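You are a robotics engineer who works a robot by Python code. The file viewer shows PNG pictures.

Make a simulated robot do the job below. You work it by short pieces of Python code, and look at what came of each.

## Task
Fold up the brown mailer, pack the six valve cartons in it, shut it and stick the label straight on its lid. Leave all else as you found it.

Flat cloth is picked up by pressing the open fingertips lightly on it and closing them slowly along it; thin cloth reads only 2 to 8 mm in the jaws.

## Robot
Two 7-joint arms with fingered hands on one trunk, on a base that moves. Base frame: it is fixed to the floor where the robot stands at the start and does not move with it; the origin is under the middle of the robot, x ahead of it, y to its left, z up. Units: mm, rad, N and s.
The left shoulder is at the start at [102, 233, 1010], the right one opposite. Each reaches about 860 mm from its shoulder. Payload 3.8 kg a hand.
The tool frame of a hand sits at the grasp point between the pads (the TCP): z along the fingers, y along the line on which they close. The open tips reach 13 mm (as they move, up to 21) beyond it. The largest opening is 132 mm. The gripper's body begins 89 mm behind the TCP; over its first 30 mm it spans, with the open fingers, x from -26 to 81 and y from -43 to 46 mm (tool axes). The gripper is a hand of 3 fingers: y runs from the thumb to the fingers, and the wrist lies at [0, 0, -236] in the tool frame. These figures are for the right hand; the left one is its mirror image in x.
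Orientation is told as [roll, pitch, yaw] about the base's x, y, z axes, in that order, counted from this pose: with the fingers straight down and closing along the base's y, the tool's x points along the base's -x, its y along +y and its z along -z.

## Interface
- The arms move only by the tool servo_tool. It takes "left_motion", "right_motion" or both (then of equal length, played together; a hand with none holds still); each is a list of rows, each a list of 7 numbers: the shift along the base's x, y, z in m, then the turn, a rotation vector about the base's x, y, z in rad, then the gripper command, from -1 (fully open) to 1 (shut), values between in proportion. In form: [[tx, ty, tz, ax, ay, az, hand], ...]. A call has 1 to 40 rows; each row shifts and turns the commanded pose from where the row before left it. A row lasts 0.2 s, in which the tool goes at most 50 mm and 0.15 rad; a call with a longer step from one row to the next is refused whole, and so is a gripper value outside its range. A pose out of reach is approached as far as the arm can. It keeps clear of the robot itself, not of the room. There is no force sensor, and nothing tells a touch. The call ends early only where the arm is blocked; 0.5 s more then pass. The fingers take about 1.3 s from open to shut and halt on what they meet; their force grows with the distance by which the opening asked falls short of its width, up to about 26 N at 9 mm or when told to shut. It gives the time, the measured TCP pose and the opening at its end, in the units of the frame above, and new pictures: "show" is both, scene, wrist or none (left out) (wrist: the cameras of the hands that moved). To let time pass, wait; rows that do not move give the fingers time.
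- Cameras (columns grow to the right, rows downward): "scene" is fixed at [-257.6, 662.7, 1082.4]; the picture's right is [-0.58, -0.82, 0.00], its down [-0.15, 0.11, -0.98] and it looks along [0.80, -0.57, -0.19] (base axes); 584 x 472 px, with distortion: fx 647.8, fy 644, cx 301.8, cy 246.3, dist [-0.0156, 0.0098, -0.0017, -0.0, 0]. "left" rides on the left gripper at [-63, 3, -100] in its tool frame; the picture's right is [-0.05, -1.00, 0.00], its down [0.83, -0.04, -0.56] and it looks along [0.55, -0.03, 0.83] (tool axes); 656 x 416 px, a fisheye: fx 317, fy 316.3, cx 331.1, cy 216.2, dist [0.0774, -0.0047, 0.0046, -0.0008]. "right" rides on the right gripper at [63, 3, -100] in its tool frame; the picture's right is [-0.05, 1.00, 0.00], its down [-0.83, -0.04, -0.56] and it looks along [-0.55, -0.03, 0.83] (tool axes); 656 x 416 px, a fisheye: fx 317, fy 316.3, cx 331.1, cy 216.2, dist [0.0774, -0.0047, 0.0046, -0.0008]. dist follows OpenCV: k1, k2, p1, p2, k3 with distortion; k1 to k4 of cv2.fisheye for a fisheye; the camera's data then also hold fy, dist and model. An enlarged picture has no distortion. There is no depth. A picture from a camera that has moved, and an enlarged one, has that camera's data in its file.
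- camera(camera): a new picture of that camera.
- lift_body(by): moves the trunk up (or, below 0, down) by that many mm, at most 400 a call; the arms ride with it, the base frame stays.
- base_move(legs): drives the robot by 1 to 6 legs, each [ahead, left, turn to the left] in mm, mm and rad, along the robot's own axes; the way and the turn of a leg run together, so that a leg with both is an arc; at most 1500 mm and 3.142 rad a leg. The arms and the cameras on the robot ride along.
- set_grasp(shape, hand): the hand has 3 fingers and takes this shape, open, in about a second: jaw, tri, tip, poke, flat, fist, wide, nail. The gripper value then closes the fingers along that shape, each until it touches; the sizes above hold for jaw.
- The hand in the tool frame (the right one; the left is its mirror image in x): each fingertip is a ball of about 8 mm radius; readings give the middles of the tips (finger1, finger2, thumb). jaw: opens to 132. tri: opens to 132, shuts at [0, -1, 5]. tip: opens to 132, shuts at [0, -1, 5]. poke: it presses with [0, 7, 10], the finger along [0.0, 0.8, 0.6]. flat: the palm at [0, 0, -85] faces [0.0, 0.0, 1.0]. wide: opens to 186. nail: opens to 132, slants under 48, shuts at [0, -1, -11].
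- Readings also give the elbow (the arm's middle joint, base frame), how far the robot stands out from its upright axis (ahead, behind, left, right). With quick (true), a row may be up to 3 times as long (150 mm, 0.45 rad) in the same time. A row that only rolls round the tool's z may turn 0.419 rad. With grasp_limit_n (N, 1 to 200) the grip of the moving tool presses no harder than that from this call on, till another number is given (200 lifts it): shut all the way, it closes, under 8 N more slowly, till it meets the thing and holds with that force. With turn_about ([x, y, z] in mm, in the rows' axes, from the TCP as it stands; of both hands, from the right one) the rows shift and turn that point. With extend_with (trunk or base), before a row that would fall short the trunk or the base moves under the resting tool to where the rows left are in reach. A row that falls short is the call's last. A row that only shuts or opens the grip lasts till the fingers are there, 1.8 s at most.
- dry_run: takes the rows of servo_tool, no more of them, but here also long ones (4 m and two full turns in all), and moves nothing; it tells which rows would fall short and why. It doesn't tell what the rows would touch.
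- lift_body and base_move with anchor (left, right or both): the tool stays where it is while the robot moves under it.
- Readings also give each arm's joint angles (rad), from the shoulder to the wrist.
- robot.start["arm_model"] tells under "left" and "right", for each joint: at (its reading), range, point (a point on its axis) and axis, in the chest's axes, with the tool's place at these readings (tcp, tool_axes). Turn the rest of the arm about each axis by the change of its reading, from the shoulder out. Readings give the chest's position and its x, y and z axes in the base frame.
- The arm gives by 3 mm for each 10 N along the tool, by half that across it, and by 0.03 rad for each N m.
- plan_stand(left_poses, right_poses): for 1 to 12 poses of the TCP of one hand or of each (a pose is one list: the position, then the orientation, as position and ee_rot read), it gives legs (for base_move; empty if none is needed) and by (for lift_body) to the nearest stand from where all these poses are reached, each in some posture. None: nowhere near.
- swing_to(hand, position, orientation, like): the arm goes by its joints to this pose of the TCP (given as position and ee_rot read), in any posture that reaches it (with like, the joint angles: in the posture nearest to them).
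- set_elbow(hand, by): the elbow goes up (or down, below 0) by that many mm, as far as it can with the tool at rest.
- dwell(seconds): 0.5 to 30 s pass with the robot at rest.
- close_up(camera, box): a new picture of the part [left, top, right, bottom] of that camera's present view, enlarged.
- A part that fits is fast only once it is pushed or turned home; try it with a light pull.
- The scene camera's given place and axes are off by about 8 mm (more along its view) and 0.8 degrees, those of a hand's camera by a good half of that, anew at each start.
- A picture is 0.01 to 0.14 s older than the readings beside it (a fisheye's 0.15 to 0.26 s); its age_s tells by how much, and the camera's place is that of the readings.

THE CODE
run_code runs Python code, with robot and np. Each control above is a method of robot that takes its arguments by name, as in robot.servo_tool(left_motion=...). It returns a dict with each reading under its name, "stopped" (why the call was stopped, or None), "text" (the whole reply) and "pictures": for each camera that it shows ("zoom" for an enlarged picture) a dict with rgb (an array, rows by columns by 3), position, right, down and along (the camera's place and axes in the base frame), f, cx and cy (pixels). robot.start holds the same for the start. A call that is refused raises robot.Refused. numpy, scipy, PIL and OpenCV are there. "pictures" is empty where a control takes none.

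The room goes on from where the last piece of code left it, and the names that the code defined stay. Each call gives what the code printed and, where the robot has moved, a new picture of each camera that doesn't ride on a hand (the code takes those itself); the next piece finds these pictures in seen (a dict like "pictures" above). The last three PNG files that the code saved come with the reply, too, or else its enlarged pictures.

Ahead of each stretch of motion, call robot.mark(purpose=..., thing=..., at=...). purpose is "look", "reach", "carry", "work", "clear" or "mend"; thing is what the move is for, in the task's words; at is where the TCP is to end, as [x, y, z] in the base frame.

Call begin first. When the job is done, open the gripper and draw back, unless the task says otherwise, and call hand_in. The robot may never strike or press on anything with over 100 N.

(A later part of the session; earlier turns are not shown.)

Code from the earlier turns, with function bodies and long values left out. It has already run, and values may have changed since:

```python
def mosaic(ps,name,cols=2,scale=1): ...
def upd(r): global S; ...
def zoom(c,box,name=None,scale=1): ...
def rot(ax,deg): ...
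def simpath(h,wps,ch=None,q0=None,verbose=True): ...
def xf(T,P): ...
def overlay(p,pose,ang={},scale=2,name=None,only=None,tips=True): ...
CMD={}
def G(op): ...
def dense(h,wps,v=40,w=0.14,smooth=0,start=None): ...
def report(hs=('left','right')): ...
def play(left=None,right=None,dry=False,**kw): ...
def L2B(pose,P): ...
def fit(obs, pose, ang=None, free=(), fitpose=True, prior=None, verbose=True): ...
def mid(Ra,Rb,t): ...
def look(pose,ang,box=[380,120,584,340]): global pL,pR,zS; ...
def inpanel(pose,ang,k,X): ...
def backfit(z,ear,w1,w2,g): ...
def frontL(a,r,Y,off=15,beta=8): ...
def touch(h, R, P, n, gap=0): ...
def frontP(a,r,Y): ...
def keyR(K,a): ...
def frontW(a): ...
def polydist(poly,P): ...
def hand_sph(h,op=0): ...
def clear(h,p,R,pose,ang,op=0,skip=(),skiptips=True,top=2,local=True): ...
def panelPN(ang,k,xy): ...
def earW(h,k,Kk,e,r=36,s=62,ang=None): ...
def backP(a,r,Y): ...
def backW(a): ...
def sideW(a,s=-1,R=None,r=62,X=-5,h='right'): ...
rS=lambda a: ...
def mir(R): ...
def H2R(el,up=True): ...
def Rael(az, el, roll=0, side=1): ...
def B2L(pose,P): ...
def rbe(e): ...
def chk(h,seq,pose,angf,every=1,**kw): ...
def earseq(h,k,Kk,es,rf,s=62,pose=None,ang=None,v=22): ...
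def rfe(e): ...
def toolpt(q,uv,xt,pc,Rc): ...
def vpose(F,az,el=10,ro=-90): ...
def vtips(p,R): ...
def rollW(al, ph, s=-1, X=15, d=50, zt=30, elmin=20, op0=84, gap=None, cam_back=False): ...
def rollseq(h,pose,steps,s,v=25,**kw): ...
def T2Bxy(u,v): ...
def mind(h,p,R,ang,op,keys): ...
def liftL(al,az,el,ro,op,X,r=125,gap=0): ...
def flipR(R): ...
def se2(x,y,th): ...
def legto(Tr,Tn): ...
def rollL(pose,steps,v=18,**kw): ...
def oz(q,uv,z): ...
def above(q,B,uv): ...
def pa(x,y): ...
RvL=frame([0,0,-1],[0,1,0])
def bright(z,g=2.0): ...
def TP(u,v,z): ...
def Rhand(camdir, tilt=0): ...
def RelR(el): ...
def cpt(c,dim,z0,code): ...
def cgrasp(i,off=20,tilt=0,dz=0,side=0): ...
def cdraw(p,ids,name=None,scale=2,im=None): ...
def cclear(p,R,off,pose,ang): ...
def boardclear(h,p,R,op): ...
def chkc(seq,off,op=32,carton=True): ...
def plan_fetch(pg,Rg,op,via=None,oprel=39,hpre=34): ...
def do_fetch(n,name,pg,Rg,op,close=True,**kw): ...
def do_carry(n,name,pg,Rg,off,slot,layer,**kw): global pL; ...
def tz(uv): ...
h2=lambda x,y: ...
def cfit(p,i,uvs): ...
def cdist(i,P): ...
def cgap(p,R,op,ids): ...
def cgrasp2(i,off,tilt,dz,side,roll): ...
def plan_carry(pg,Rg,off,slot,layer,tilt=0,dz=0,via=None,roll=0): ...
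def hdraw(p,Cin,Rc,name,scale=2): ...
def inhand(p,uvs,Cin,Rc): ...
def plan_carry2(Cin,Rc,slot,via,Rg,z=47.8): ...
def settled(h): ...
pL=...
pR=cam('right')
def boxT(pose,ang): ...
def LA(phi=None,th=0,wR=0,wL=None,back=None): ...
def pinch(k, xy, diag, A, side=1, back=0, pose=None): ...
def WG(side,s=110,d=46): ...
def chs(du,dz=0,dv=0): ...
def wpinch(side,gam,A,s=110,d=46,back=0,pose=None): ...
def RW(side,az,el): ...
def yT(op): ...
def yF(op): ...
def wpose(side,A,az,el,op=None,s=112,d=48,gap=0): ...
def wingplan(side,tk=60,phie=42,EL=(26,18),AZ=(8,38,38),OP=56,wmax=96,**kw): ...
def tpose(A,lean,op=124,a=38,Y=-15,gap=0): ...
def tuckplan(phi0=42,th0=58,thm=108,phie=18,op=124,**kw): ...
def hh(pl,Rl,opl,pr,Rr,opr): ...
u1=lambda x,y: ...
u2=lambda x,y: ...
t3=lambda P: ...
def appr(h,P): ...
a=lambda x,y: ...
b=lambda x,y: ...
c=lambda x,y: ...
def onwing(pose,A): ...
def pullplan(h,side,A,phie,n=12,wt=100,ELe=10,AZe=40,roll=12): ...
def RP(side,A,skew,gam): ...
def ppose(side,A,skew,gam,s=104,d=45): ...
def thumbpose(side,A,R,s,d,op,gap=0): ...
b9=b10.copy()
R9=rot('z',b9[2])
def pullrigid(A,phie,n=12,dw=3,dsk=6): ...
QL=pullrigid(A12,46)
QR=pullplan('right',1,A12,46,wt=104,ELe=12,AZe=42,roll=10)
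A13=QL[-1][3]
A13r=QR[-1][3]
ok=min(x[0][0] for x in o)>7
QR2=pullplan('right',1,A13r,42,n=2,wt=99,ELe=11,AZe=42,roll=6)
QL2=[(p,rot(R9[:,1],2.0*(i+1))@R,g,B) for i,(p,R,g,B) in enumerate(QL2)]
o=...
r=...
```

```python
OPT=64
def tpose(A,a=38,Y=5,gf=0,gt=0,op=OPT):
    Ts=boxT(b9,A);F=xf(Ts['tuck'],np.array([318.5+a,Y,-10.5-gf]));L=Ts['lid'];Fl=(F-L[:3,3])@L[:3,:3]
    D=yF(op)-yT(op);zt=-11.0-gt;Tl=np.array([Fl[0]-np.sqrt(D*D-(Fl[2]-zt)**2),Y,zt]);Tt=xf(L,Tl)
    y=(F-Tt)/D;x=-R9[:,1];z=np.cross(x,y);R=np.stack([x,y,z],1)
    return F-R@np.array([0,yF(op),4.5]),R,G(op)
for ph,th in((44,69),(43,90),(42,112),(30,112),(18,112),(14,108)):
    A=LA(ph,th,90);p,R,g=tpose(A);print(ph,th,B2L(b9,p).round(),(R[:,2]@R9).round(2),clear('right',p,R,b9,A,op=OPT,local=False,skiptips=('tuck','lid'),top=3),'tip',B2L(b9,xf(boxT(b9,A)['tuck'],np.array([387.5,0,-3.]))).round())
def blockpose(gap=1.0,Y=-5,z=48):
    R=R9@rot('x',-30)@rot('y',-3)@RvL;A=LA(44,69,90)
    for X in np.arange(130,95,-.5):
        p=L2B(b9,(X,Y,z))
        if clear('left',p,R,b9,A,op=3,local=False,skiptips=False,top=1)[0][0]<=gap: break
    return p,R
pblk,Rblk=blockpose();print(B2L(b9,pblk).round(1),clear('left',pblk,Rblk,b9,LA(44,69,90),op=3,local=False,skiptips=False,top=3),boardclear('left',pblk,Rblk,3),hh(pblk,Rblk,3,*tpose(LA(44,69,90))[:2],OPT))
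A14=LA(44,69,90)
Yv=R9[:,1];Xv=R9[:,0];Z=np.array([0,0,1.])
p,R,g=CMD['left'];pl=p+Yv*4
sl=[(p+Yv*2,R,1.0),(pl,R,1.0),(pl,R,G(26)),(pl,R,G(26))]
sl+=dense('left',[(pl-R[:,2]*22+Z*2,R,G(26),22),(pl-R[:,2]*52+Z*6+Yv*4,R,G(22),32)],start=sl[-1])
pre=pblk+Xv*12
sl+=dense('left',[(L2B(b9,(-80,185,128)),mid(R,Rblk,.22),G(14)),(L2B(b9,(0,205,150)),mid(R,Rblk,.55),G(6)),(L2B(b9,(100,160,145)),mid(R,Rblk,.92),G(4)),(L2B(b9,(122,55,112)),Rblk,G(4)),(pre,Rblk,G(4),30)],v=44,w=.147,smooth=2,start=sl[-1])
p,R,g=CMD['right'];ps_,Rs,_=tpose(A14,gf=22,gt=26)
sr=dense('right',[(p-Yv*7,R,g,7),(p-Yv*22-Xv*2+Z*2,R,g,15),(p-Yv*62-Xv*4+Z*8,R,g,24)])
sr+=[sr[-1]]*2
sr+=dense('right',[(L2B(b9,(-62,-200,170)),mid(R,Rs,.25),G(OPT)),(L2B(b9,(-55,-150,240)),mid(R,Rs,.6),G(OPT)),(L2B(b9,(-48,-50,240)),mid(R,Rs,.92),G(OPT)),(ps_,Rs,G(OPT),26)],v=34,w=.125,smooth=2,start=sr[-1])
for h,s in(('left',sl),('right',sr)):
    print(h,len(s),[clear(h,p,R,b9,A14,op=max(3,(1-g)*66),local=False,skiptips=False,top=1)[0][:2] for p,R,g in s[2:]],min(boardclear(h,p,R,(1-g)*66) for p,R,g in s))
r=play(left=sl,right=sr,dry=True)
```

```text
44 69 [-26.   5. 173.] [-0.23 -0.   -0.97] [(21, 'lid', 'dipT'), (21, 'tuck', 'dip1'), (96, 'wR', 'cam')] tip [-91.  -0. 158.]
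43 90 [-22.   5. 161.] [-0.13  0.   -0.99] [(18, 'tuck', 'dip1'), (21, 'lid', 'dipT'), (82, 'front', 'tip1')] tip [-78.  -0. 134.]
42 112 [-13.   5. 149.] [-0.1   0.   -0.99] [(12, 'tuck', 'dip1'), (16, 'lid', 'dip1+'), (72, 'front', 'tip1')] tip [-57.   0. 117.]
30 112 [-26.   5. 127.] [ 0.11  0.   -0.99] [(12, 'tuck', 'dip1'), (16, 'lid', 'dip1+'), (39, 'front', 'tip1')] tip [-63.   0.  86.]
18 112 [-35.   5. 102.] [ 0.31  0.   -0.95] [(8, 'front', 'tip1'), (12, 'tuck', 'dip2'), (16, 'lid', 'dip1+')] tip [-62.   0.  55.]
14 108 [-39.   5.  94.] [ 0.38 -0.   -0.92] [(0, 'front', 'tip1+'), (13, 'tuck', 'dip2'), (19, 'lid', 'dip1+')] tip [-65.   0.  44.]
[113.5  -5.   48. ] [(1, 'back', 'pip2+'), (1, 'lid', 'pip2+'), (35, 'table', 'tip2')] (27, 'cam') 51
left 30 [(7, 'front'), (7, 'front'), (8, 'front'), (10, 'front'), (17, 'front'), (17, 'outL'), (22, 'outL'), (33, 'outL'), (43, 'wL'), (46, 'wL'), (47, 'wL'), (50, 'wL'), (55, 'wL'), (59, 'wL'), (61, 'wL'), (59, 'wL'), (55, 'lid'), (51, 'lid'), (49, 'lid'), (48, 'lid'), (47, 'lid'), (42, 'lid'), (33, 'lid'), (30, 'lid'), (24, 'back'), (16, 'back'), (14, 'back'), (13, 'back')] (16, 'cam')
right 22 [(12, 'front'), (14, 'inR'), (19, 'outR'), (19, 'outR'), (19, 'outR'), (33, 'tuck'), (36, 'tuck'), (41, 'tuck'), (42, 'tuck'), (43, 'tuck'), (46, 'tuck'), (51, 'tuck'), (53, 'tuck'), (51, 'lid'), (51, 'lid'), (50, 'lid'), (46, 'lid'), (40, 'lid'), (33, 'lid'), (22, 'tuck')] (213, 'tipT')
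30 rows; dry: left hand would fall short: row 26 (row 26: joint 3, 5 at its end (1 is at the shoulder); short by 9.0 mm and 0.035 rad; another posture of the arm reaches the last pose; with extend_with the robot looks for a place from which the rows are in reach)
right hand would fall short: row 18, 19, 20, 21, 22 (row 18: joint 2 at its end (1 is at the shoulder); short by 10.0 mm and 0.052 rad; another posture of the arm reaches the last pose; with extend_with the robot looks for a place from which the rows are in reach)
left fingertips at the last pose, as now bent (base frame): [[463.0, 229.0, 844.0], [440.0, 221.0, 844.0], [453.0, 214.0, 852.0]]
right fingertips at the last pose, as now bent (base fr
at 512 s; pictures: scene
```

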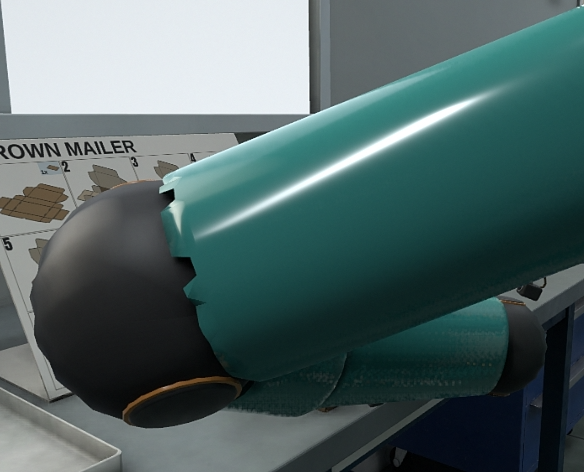

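```python
def tpose(A,a=38,Y=-10,gf=0,gt=0,op=OPT,pitch=28):
    Ts=boxT(b9,A);F=xf(Ts['tuck'],np.array([318.5+a,Y,-10.5-gf]));L=Ts['lid'];Fl=(F-L[:3,3])@L[:3,:3]
    D=yF(op)-yT(op);zt=-11.0-gt;Tl=np.array([Fl[0]-np.sqrt(D*D-(Fl[2]-zt)**2),Y,zt]);Tt=xf(L,Tl)
    y=(F-Tt)/D;x=-R9[:,1];z=np.cross(x,y);R=np.stack([x,y,z],1)@rot('y',-pitch)
    return F-R@np.array([0,yF(op),4.5]),R,G(op)
for ph,th in((44,69),(42,112),(20,112)):
    A=LA(ph,th,90);p,R,g=tpose(A);print(ph,th,B2L(b9,p).round(),(R[:,2]@R9).round(2),clear('right',p,R,b9,A,op=OPT,local=False,skiptips=('tuck','lid'),top=3))
def blockpose(gap=1.0,Y=-12,z=50,roll=25):
    R=R9@rot('x',-34)@rot('y',-3)@rot('z',roll)@RvL;A=LA(44,69,90)
    for X in np.arange(140,95,-.5):
        p=L2B(b9,(X,Y,z))
        if clear('left',p,R,b9,A,op=3,local=False,skiptips=False,top=1)[0][0]<=gap: break
    return p,R
pblk,Rblk=blockpose();print(B2L(b9,pblk).round(1),clear('left',pblk,Rblk,b9,A14,op=3,local=False,skiptips=False,top=2),boardclear('left',pblk,Rblk,3),hh(pblk,Rblk,3,*tpose(A14)[:2],OPT))
pre=pblk+Xv*11
def leftpath(az1,el1,az2,el2):
    s=sl[:7];R=s[-1][1]
    return s+dense('left',[(L2B(b9,(-72,185,128)),RW(-1,az1,el1),G(14)),(L2B(b9,(5,200,145)),RW(-1,az2,el2),G(6)),(L2B(b9,(100,155,140)),mid(RW(-1,az2,el2),Rblk,.7),G(4)),(L2B(b9,(126,50,105)),Rblk,G(4)),(pre,Rblk,G(4),30)],v=44,w=.147,smooth=2,start=s[-1])
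for prm in((45,12,12,25),(45,20,15,35),(40,8,10,20),(50,28,20,40)):
    s=leftpath(*prm);print(prm);r=play(left=s,dry=True)
p,R,g=CMD['right'];ps_,Rs,_=tpose(A14,gf=22,gt=26)
sr=sr[:7]+dense('right',[(L2B(b9,(-62,-200,170)),mid(R,Rs,.25),G(OPT)),(L2B(b9,(-55,-150,240)),mid(R,Rs,.6),G(OPT)),(L2B(b9,(-48,-60,235)),mid(R,Rs,.92),G(OPT)),(ps_,Rs,G(OPT),26)],v=34,w=.125,smooth=2,start=sr[6])
tk=[tpose(LA(ph,th,90)) for ph,th in((44,69),(43,90),(42,112),(30,112),(18,112))]
r=play(right=sr+tk,dry=True)
```

```text
44 69 [-26. -12. 172.] [-0.2   0.47 -0.86] [(14, 'tuck', 'dip1'), (19, 'lid', 'dipT'), (34, 'wR', 'cam')]
42 112 [-13. -12. 149.] [-0.09  0.47 -0.88] [(10, 'tuck', 'dip1'), (14, 'lid', 'pip1+'), (19, 'wR', 'cam')]
20 112 [-34. -12. 106.] [ 0.25  0.47 -0.85] [(10, 'front', 'tip1'), (10, 'tuck', 'dip1'), (14, 'lid', 'pip1+')]
[127. -12.  50.] [(1, 'back', 'pip2'), (2, 'lid', 'pip2')] (13, 'cam') 74
(45, 12, 12, 25)
30 rows; dry: every row is in reach
left fingertips at the last pose, as now bent (base frame): [[472.0, 226.0, 843.0], [454.0, 211.0, 849.0], [470.0, 211.0, 854.0]]
(45, 20, 15, 35)
29 rows; dry: every row is in reach
left fingertips at the last pose, as now bent (base frame): [[471.0, 226.0, 843.0], [454.0, 211.0, 849.0], [470.0, 211.0, 854.0]]
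(40, 8, 10, 20)
30 rows; dry: every row is in reach
left fingertips at the last pose, as now bent (base frame): [[471.0, 226.0, 842.0], [454.0, 211.0, 849.0], [470.0, 211.0, 854.0]]
(50, 28, 20, 40)
29 rows; dry: left hand would fall short: row 9, 10, 11, 28, 29 (row 9: joint 3, 4 at its end (1 is at the shoulder); short by 10.0 mm and 0.14 rad; another posture of the arm reaches the last pose; with extend_with the robot looks for a place from which the rows are in reach)
left fingertips at the last pose, as now bent (base frame): [[471.0, 226.0, 843.0], [454.0, 211.0, 849.0], [470.0, 211.0, 854.0]]
25 rows; dry: every row is in reach
right fingertips at the last pose, as now bent (base frame): [[267.0, 166.0, 884.0], [259.0, 186.0, 894.0], [331.0, 190.0, 912.0]]
at 512 s; pictures: scene
```

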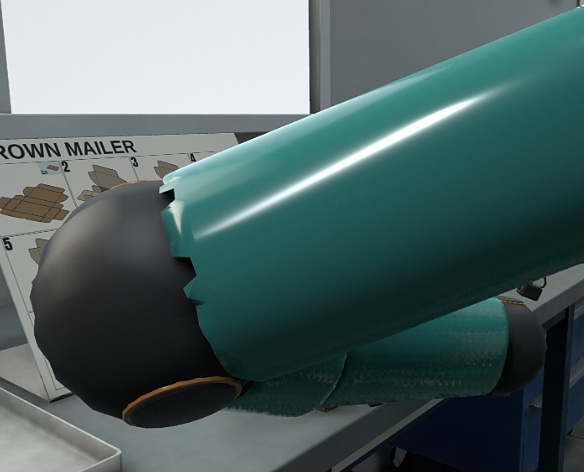

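```python
def blockpose(gap=1.0,Y=-12,z=50,roll=0,lean=-13,A=None):
    R=R9@rot('y',lean)@rot('x',-34)@rot('z',roll)@RvL;A=A or LA(44,69,90)
    for X in np.arange(140,95,-.5):
        p=L2B(b9,(X,Y,z))
        if clear('left',p,R,b9,A,op=3,local=False,skiptips=False,top=1)[0][0]<=gap: break
    return p,R
pblk,Rblk=blockpose();pre=pblk+Xv*10
print(B2L(b9,pblk).round(1),clear('left',pblk,Rblk,b9,A14,op=3,local=False,skiptips=False,top=3),boardclear('left',pblk,Rblk,3),hh(pblk,Rblk,3,*tpose(A14)[:2],OPT))
sl2=leftpath(45,16,13,30);ok=True
for h,s in(('left',sl2),('right',sr)):
    cl=[clear(h,p,R,b9,A14,op=max(3,(1-g)*66),local=False,skiptips=False,top=1)[0] for p,R,g in s[6:]];bc=min(boardclear(h,p,R,(1-g)*66) for p,R,g in s)
    print(h,len(s),sorted(cl)[:4],bc);ok&=min(cl)[0]>=8 and bc[0]>15
r=play(left=sl2,right=sr,dry=True)
if ok and 'every row' in r['text']:
    robot.mark(purpose='reach',thing='mailer lid and tuck flap; left hand backs the mailer',at=ps_.round().tolist())
    r=play(left=sl2,right=sr)
    look(b9,A14,[170,190,490,462])
```

```text
[116.5 -12.   50. ] [(1, 'back', 'pip2+'), (1, 'lid', 'pip2+'), (35, 'table', 'tip2')] (41, 'cam') 58
left 34 [(10, 'back', 'pip2+'), (15, 'back', 'pip2'), (17, 'front', 'tip1+'), (18, 'wL', 'tip2')] (32, 'cam')
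right 20 [(17, 'tuck', 'tip1'), (19, 'outR', 'tip1'), (28, 'tuck', 'tip1'), (33, 'tuck', 'tip2')] (213, 'tipT')
34 rows; dry: right hand would fall short: row 11, 12, 13, 14, 15, 16 (row 11: the arm can't take that pose from this posture; short by 15.0 mm and 0.07 rad; another posture of the arm reaches the last pose; with extend_with the robot looks for a place from which the rows are in reach)
left fingertips at the last pose, as now bent (base frame): [[467.0, 222.0, 848.0], [444.0, 214.0, 844.0], [455.0, 207.0, 855.0]]
right fingertips at the last pose, as now bent (base frame): [[262.0, 165.0, 995.0], [257.0, 185.0, 1006.0], [330.0, 190.0, 1005.0]]
at 512 s; pictures: scene
```

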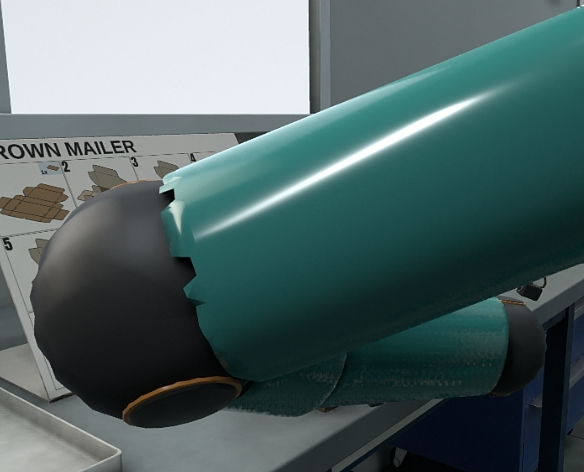

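```python
def rightpath(az1,el1,az2,el2):
    s=sr[:7]
    return s+dense('right',[(L2B(b9,(-48,-188,135)),RW(1,az1,el1),G(OPT)),(L2B(b9,(-38,-180,205)),RW(1,az2,el2),G(OPT)),(L2B(b9,(-44,-95,238)),mid(RW(1,az2,el2),Rs,.7),G(OPT)),(ps_,Rs,G(OPT),26)],v=32,w=.115,smooth=2,start=s[-1])
for prm in((22,14,3,28),(15,12,-5,22),(25,20,8,35)):
    sr2=rightpath(*prm);cl=[clear('right',p,R,b9,A14,op=OPT,local=False,skiptips=False,top=1)[0] for p,R,g in sr2[6:]];print(prm,len(sr2),sorted(cl)[:3])
    r=play(left=sl2,right=sr2,dry=True)
    if 'every row' in r['text'] and min(cl)[0]>12: break
if 'every row' in r['text']:
    robot.mark(purpose='reach',thing='mailer lid and tuck flap; left hand backs the mailer',at=ps_.round().tolist())
    r=play(left=sl2,right=sr2)
    look(b9,A14,[170,190,490,462])
```

```text
(22, 14, 3, 28) 23 [(17, 'tuck', 'tip1'), (18, 'outR', 'tip1'), (26, 'outR', 'tip1')]
34 rows; dry: right hand would fall short: row 14, 15, 16, 17, 18, 19 (row 14: joint 3, 5 at its end (1 is at the shoulder); short by 7.0 mm and 0.035 rad; another posture of the arm reaches the last pose; with extend_with the robot looks for a place from which the rows are in reach)
left fingertips at the last pose, as now bent (base frame): [[467.0, 222.0, 848.0], [444.0, 214.0, 844.0], [455.0, 207.0, 855.0]]
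right fingertips at the last pose, as now bent (base frame): [[262.0, 165.0, 995.0], [257.0, 185.0, 1006.0], [330.0, 190.0, 1005.0]]
(15, 12, -5, 22) 25 [(17, 'tuck', 'tip1'), (18, 'outR', 'tip1'), (25, 'outR', 'tip1')]
34 rows; dry: right hand would fall short: row 17, 18, 19, 20, 21 (row 17: joint 3, 5 at its end (1 is at the shoulder); short by 11.0 mm and 0.07 rad; another posture of the arm reaches the last pose; with extend_with the robot looks for a place from which the rows are in reach)
left fingertips at the last pose, as now bent (base frame): [[467.0, 222.0, 848.0], [444.0, 214.0, 844.0], [455.0, 207.0, 855.0]]
right fingertips at the last pose, as now bent (base frame): [[262.0, 165.0, 995.0], [257.0, 185.0, 1006.0], [331.0, 190.0, 1005.0]]
(25, 20, 8, 35) 21 [(17, 'tuck', 'tip1'), (18, 'outR', 'tip1'), (26, 'tuck', 'tip1')]
34 rows; dry: right hand would fall short: row 12, 13, 14, 15, 16, 17 (row 12: joint 3, 5 at its end (1 is at the shoulder); short by 9.0 mm and 0.052 rad; another posture of the arm reaches the last pose; with extend_with the robot looks for a place from which the rows are in reach)
left fingertips at the last pose, as now bent (base frame): [[467.0, 222.0, 848.0], [444.0, 214.0, 844.0], [455.0, 207.0, 855.0]]
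right fingertips at the last pose, as now bent (base frame): [[262.0, 165.0, 995.0], [257.0, 185.0, 1006.0], [330.0, 190.0, 1005.0]]
at 512 s; pictures: scene
```

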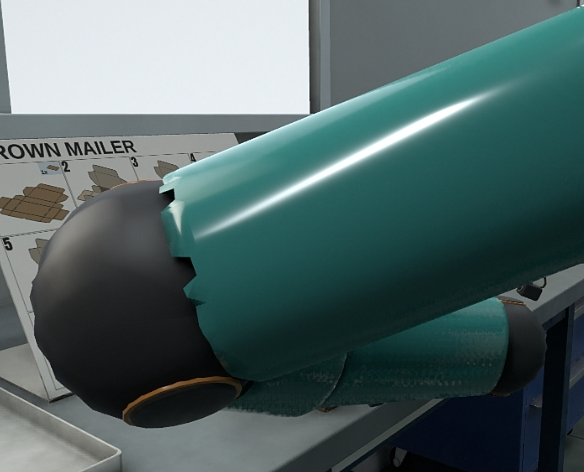

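```python
p,R,g=CMD['right']
def rightpath(az0,el0,az1,el1,az2,el2):
    s=dense('right',[(p-Yv*7,R,g,7),(p-Yv*22-Xv*0+Z*3,R,g,15),(p-Yv*55+Xv*2+Z*12,RW(1,az0,el0),g,18)])
    s+=[s[-1]]*max(0,6-len(s))
    return s+dense('right',[(L2B(b9,(-42,-188,140)),RW(1,az1,el1),G(OPT)),(L2B(b9,(-36,-178,208)),RW(1,az2,el2),G(OPT)),(L2B(b9,(-44,-95,238)),mid(RW(1,az2,el2),Rs,.7),G(OPT)),(ps_,Rs,G(OPT),26)],v=32,w=.115,smooth=2,start=s[-1])
for prm in((42,26,30,40,5,48),(40,30,22,42,0,50),(42,22,32,34,10,45)):
    sr2=rightpath(*prm);cl=[clear('right',p_,R_,b9,A14,op=(1-g_)*66,local=False,skiptips=False,top=1)[0] for p_,R_,g_ in sr2[2:]];print(prm,len(sr2),sorted(cl)[:3])
    r=play(left=sl2,right=sr2,dry=True)
    if 'every row' in r['text'] and min(cl)[0]>8: break
_=simpath('right',[s[:2] for s in sr2[::3]])
```

```text
(42, 26, 30, 40, 5, 48) 20 [(13, 'front', 'tip1'), (13, 'wR', 'tip2'), (14, 'wR', 'tip2')]
34 rows; dry: every row is in reach
left fingertips at the last pose, as now bent (base frame): [[467.0, 222.0, 848.0], [444.0, 214.0, 844.0], [455.0, 207.0, 855.0]]
right fingertips at the last pose, as now bent (base frame): [[262.0, 165.0, 995.0], [257.0, 185.0, 1006.0], [330.0, 190.0, 1005.0]]
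[300.  78. 912.] q [ 0.22  0.82 -0.18  2.38 -2.4   0.51  1.51] err 0 elb [  29. -368.  885.] wr [ 185. -123.  957.]
[306.  53. 918.] q [ 0.2   0.83 -0.04  2.41 -2.23  0.66  1.46] err 0 elb [  26. -374.  890.] wr [ 193. -144.  983.]
[317.  23. 930.] q [ 0.33  1.06  0.07  2.38 -1.95  0.91  1.57] err 0 elb [  81. -400.  951.] wr [ 228. -160. 1051.]
[327.  10. 961.] q [ 0.58  1.3  -0.    2.19 -1.48  1.07  1.28] err 0 elb [ 139. -404. 1030.] wr [ 292. -162. 1119.]
[ 327.   26. 1009.] q [ 1.    1.33 -0.26  1.97 -1.2   1.33  1.01] err 0 elb [ 197. -365. 1073.] wr [ 347. -131. 1184.]
[ 307.   94. 1034.] q [ 1.45  1.22 -0.6   1.99 -1.31  1.42  1.24] err 0 elb [ 251. -296. 1116.] wr [ 322.  -31. 1234.]
[ 298.  159. 1016.] q [ 1.63  1.07 -0.82  1.93 -1.42  1.38  1.34] err 0 elb [ 276. -238. 1128.] wr [ 310.   44. 1222.]
at 512 s; pictures: scene
```

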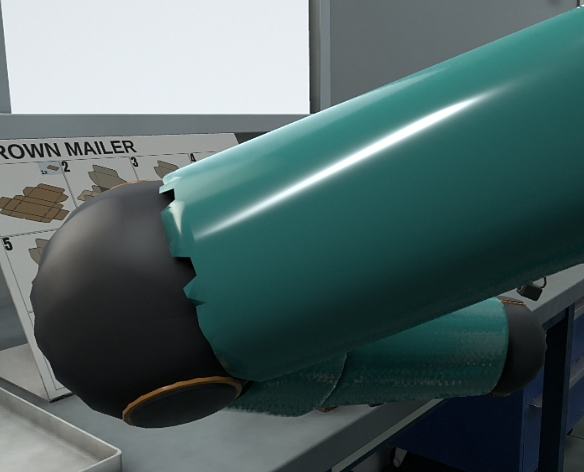

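```python
robot.mark(purpose='reach',thing='mailer lid and tuck flap; left hand backs the mailer',at=ps_.round().tolist())
r=play(left=sl2[:7],right=sr2[:7])
look(b9,A14,[170,190,490,462])
```

```text
left [221.3 313.3 917.3] meas-cmd [-0.3  1.9 -0.1] rot [-0.   0.1 -0. ] open 21.9 q [ 1.24  1.03 -1.67  2.48 -0.79 -1.62  0.08] elb [ -41.  580. 1006.]
right [316.2  24.3 929.7] meas-cmd [-0.8  1.1 -0.5] rot [ 0.  -0.   0.1] open 58.2 q [ 0.34  1.38 -0.11  2.39 -2.    0.59  1.76] elb [ 103. -432. 1041.]
t 514.9 stopped: None
at 515 s; pictures: scene, a.png, b.png
```

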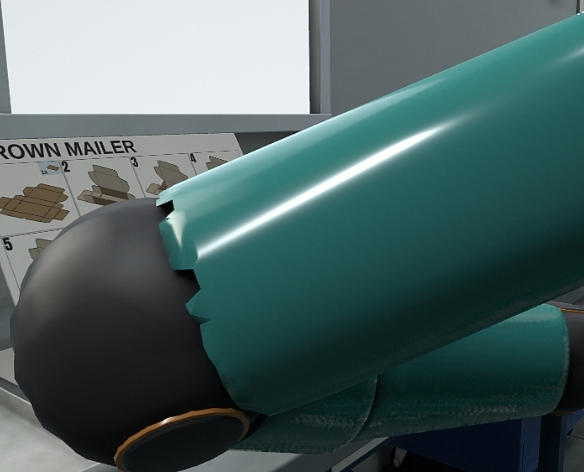

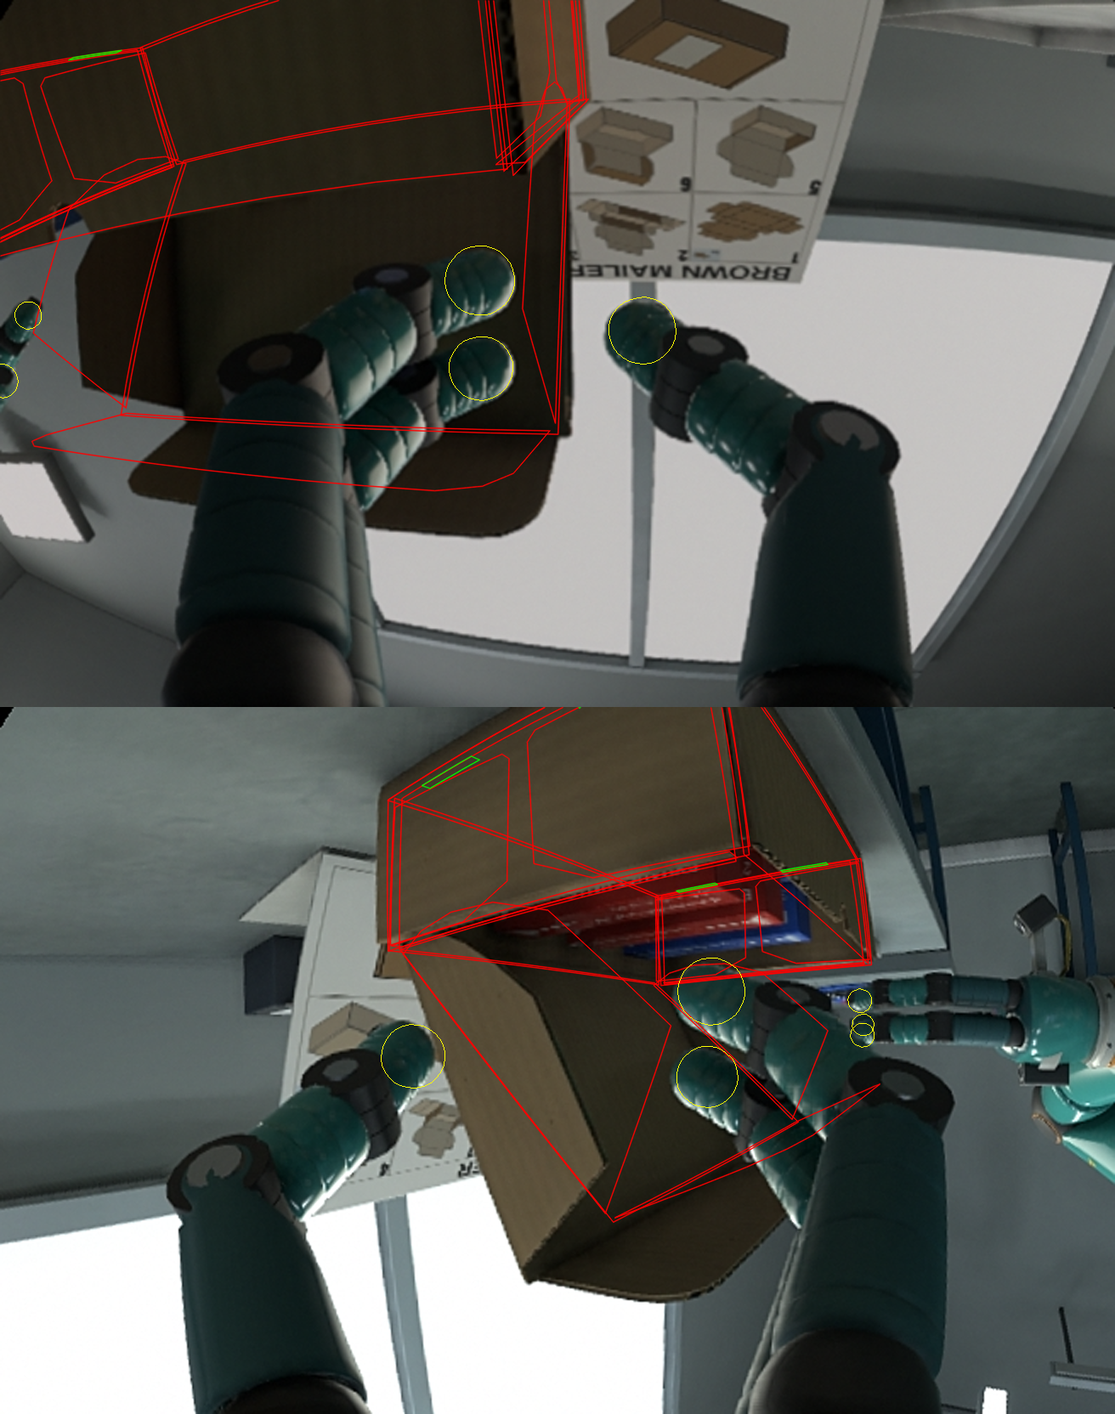

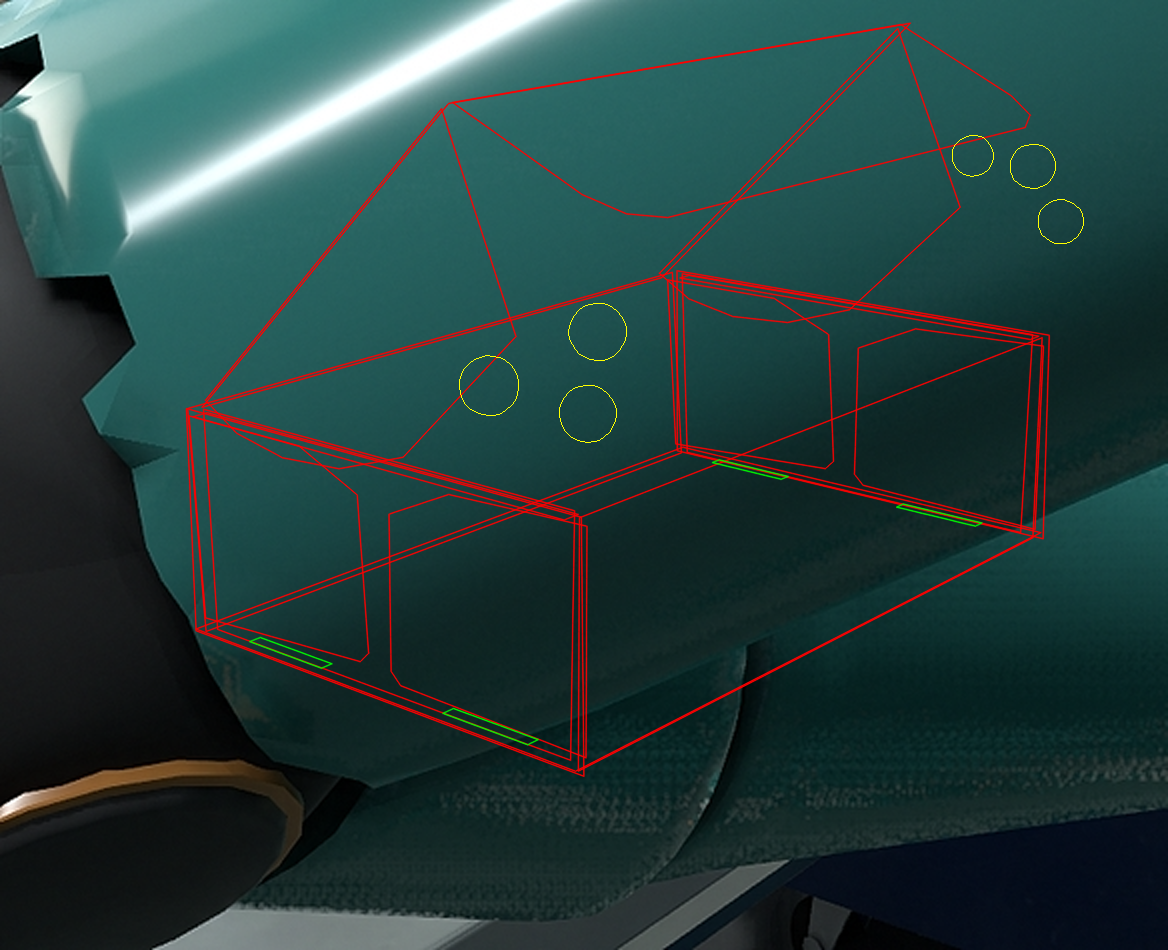

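```python
zR=zoom('right',[205,105,325,205]);zL=zoom('left',[280,30,380,130]);zL2=zoom('left',[20,100,180,280]);zR2=zoom('right',[200,40,560,400])
g2=lambda z:np.clip(255*(z['rgb']/255.)**0.6,0,255).astype(np.uint8)
mosaic([g2(zR),g2(zL),g2(zL2),g2(zR2)],'a.png',2,1.2)
```

```text
at 515 s; pictures: a.png
```

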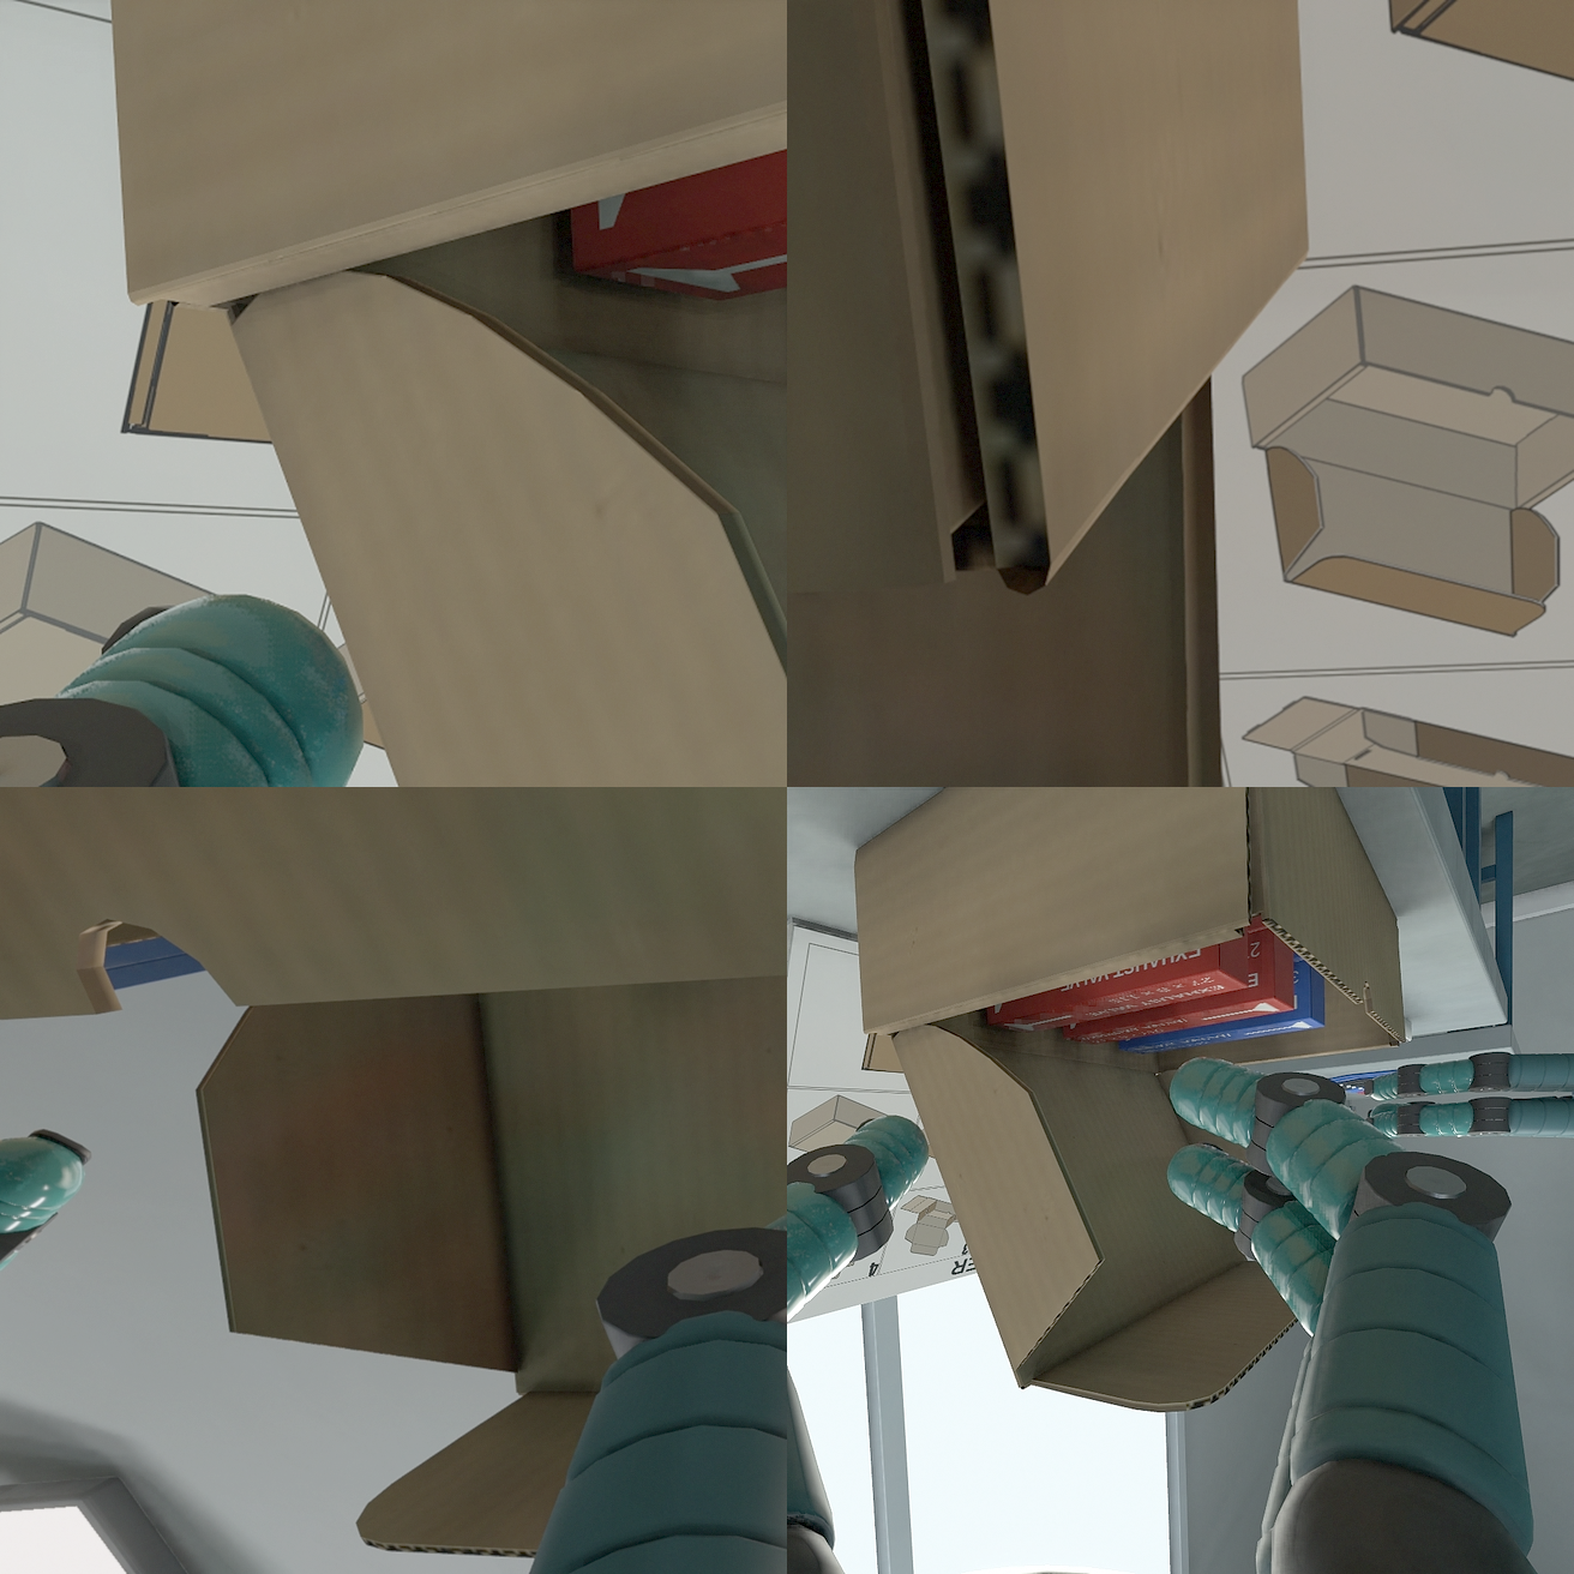

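```python
m=lambda x,y,i,j:np.array([x-787*i,y-787*j])/1.2
obs=[(zR2,'wR',(225,-186,-1.5),m(1034,1092,1,1)),(zR2,'wR',(290,-186,-1.5),m(1101,1260,1,1)),(zR2,'lid',(318.5,-121.5,-1.5),m(1023,1383,1,1)),
(zR2,'front',(-158,-128,-1.5),m(1266,918,1,1)),(zR2,'front',(-158,128,-1.5),m(1404,1042,1,1)),(zR2,'outR',(81,-207.5,-3),m(866,1032,1,1)),(zR2,'base',(81,-133,-3),m(857,852,1,1)),
(zL2,'wR',(225,-186,-1.5),m(200,1088,0,1)),(zL2,'wR',(290,-186,-1.5),m(233,1330,0,1)),(zL2,'lid',(318.5,-121.5,-1.5),m(520,1390,0,1)),(zL2,'tuck',(387.5,-98,-1.5),m(372,1547,0,1)),
(zL,'front',(-158,128,-1.5),m(950,580,1,0)),(zL,'outL',(81,207.5,-3),m(1307,255,1,0)),(zL,'wL',(225,186,-1.5),m(1200,700,1,0)),(zR2,'tuck',(387.5,-98,-1.5),m(1212,1402,1,1))]
obs=[o for o in obs if not(o[0] is zL and o[1]=='wL')]+[(zL,'wL',((225,186,-1.5),(290,186,-1.5)),m(1200,760,1,0),'line')]
A15=LA(63,69,82);A15['front']=88
b10,A15=fit(obs,b9,A15,free=('lid','wR','wL','tuck'));print(B2L(b9,np.r_[b10[:2],803.3]).round(1),'phi',180-A15['back']-A15['lid'])
mosaic([overlay(pL,b10,A15),overlay(pR,b10,A15)],'a.png',1,0.85)
```

```text
pose [325.3 196.3  11.9 803.3] {'front': 88.0, 'back': 86.6, 'feR': 90.0, 'beR': 90.0, 'outR': 90.0, 'topR': 90.0, 'inR': 90.0, 'feL': 90.0, 'beL': 90.0, 'outL': 90.0, 'topL': 90.0, 'inL': 90.0, 'lid': 30.1, 'tuck': 66.3, 'wR': 84.6, 'wL': 82.7} res [-3.2 -1.5  0.5  0.9 -1.   1.9  2.6  1.2 -0.5  1.8  2.6  1.7  1.4 -0.8  2.  -5.   1.7 -0.  -0.4 -1.   0.9 -0.1 -1.9  0.2 -2.6  0.4  2.2 -0.2  0. ]
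[-3. -2.  0.] phi 63.324451770058474
at 515 s; pictures: a.png
```

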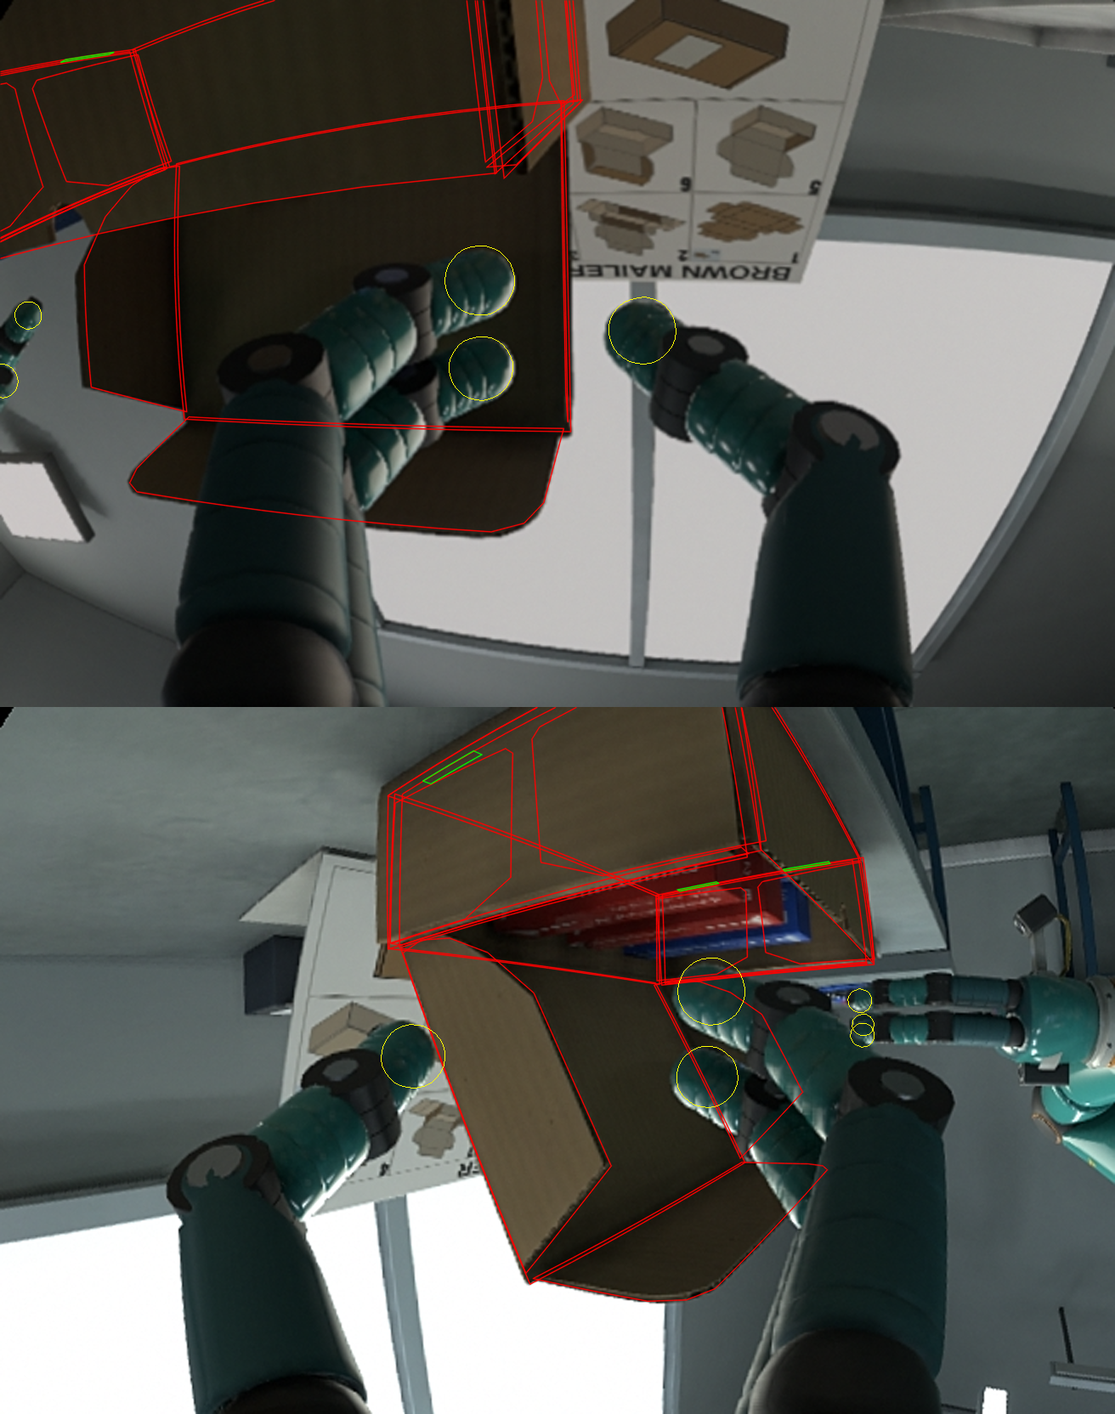

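```python
b9=b10.copy();R9=rot('z',b9[2]);Xv,Yv=R9[:,0],R9[:,1];OPT=48
A15['wR']=A15['wL']=83
TPo=lambda ph,th,**k:tpose(LA(ph,th,90),op=OPT,**k)
for ph,th in((63,67),(60,95),(52,108),(42,112),(30,112),(19,112)):
    A=LA(ph,th,90);p,R,g=TPo(ph,th);print(ph,th,B2L(b9,p).round(),(R[:,2]@R9).round(2),clear('right',p,R,b9,A,op=OPT,local=False,skiptips=('tuck','lid'),top=3))
pblk,Rblk=blockpose(A=A15,lean=-11);pre=pblk+Xv*10
print(B2L(b9,pblk).round(1),clear('left',pblk,Rblk,b9,A15,op=3,local=False,skiptips=False,top=3),boardclear('left',pre,Rblk,3),hh(pblk,Rblk,3,*TPo(63,67)[:2],OPT))
ps_,Rs,_=TPo(63.3,66,gf=14,gt=14)
sl2=dense('left',[(L2B(b9,(-72,190,128)),RW(-1,45,16),G(14)),(L2B(b9,(5,210,145)),RW(-1,13,30),G(6)),(L2B(b9,(105,170,140)),mid(RW(-1,13,30),Rblk,.7),G(4)),(L2B(b9,(130,55,105)),Rblk,G(4)),(pre,Rblk,G(4),30)],v=44,w=.147,smooth=2)
sr2=dense('right',[(L2B(b9,(-38,-195,160)),RW(1,26,42),G(OPT)),(L2B(b9,(-20,-185,235)),RW(1,2,48),G(OPT)),(L2B(b9,(-5,-100,268)),mid(RW(1,2,48),Rs,.7),G(OPT)),(ps_-Rs[:,2]*25,Rs,G(OPT),30),(ps_,Rs,G(OPT),14)],v=28,w=.1,smooth=2)
ok=True
for h,s in(('left',sl2),('right',sr2)):
    cl=[clear(h,p,R,b9,A15,op=max(3,(1-g)*66),local=False,skiptips=False,top=1)[0] for p,R,g in s];bc=min(boardclear(h,p,R,(1-g)*66) for p,R,g in s)
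    print(h,len(s),sorted(cl)[:4],bc);ok&=min(cl)[0]>=8 and bc[0]>15
tk=[TPo(ph,th) for ph,th in((63,67),(60,95),(52,108),(42,112),(30,112),(19,112))]
n=max(len(sl2),len(sr2));pad=lambda s:s+[s[-1]]*(n-len(s))
r=play(left=pad(sl2)+[(pblk,Rblk,G(4))]*6,right=pad(sr2)+tk,dry=True)
if ok and 'every row' in r['text']:
    r=play(left=sl2,right=sr2)
    look(b9,A15,[130,80,480,430])
```

```text
63 67 [  7. -12. 214.] [-0.36  0.47 -0.81] [(15, 'tuck', 'dip1'), (20, 'lid', 'dipT'), (42, 'wR', 'cam')]
60 95 [  3. -12. 196.] [-0.19  0.47 -0.86] [(15, 'tuck', 'dip1'), (19, 'lid', 'dipT'), (30, 'wR', 'cam')]
52 108 [ -8. -12. 176.] [-0.06  0.47 -0.88] [(14, 'tuck', 'dip1'), (19, 'lid', 'dipT'), (23, 'wR', 'cam')]
42 112 [-22. -12. 156.] [ 0.09  0.47 -0.88] [(13, 'tuck', 'dip1'), (18, 'lid', 'cam'), (21, 'wR', 'cam')]
30 112 [-36. -12. 131.] [ 0.27  0.47 -0.84] [(13, 'tuck', 'dip1'), (18, 'lid', 'cam'), (21, 'wR', 'cam')]
19 112 [-45. -12. 107.] [ 0.42  0.47 -0.78] [(7, 'front', 'tip1+'), (13, 'tuck', 'dip1'), (18, 'lid', 'cam')]
[120. -12.  50.] [(1, 'lid', 'blk'), (5, 'back', 'pip2+'), (27, 'wL', 'wr1')] (28, 'cam') 59
left 27 [(10, 'lid', 'blk'), (19, 'back', 'pip2'), (19, 'inL', 'tip1'), (23, 'back', 'dip2')] (28, 'cam')
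right 17 [(9, 'tuck', 'tip1'), (19, 'tuck', 'tip1'), (25, 'lid', 'tipT'), (26, 'lid', 'tipT')] (183, 'pipT')
33 rows; dry: every row is in reach
left fingertips at the last pose, as now bent (base frame): [[457.0, 225.0, 840.0], [434.0, 220.0, 837.0], [448.0, 191.0, 861.0]]
right fingertips at the last pose, as now bent (base frame): [[258.0, 163.0, 884.0], [248.0, 182.0, 893.0], [317.0, 186.0, 925.0]]
left [455.4 210.2 852.6] meas-cmd [ 0.4 -1.1 -0.7] rot [ 0.2  0.2 -0. ] open 5.1 q [ 2.18  0.38 -2.47  0.94 -2.84 -0.72  1.36] elb [ 135.  362. 1193.]
right [ 336.   186.7 1037.3] meas-cmd [ 0.3  0.6 -0.2] rot [0.3 0.3 0.2] open 48.8 q [ 1.7   0.81 -0.76  1.4  -1.26  1.66  1.2 ] elb [ 288. -154. 1119.]
t 521.4 stopped: None
at 521 s; pictures: scene, a.png, b.png
```

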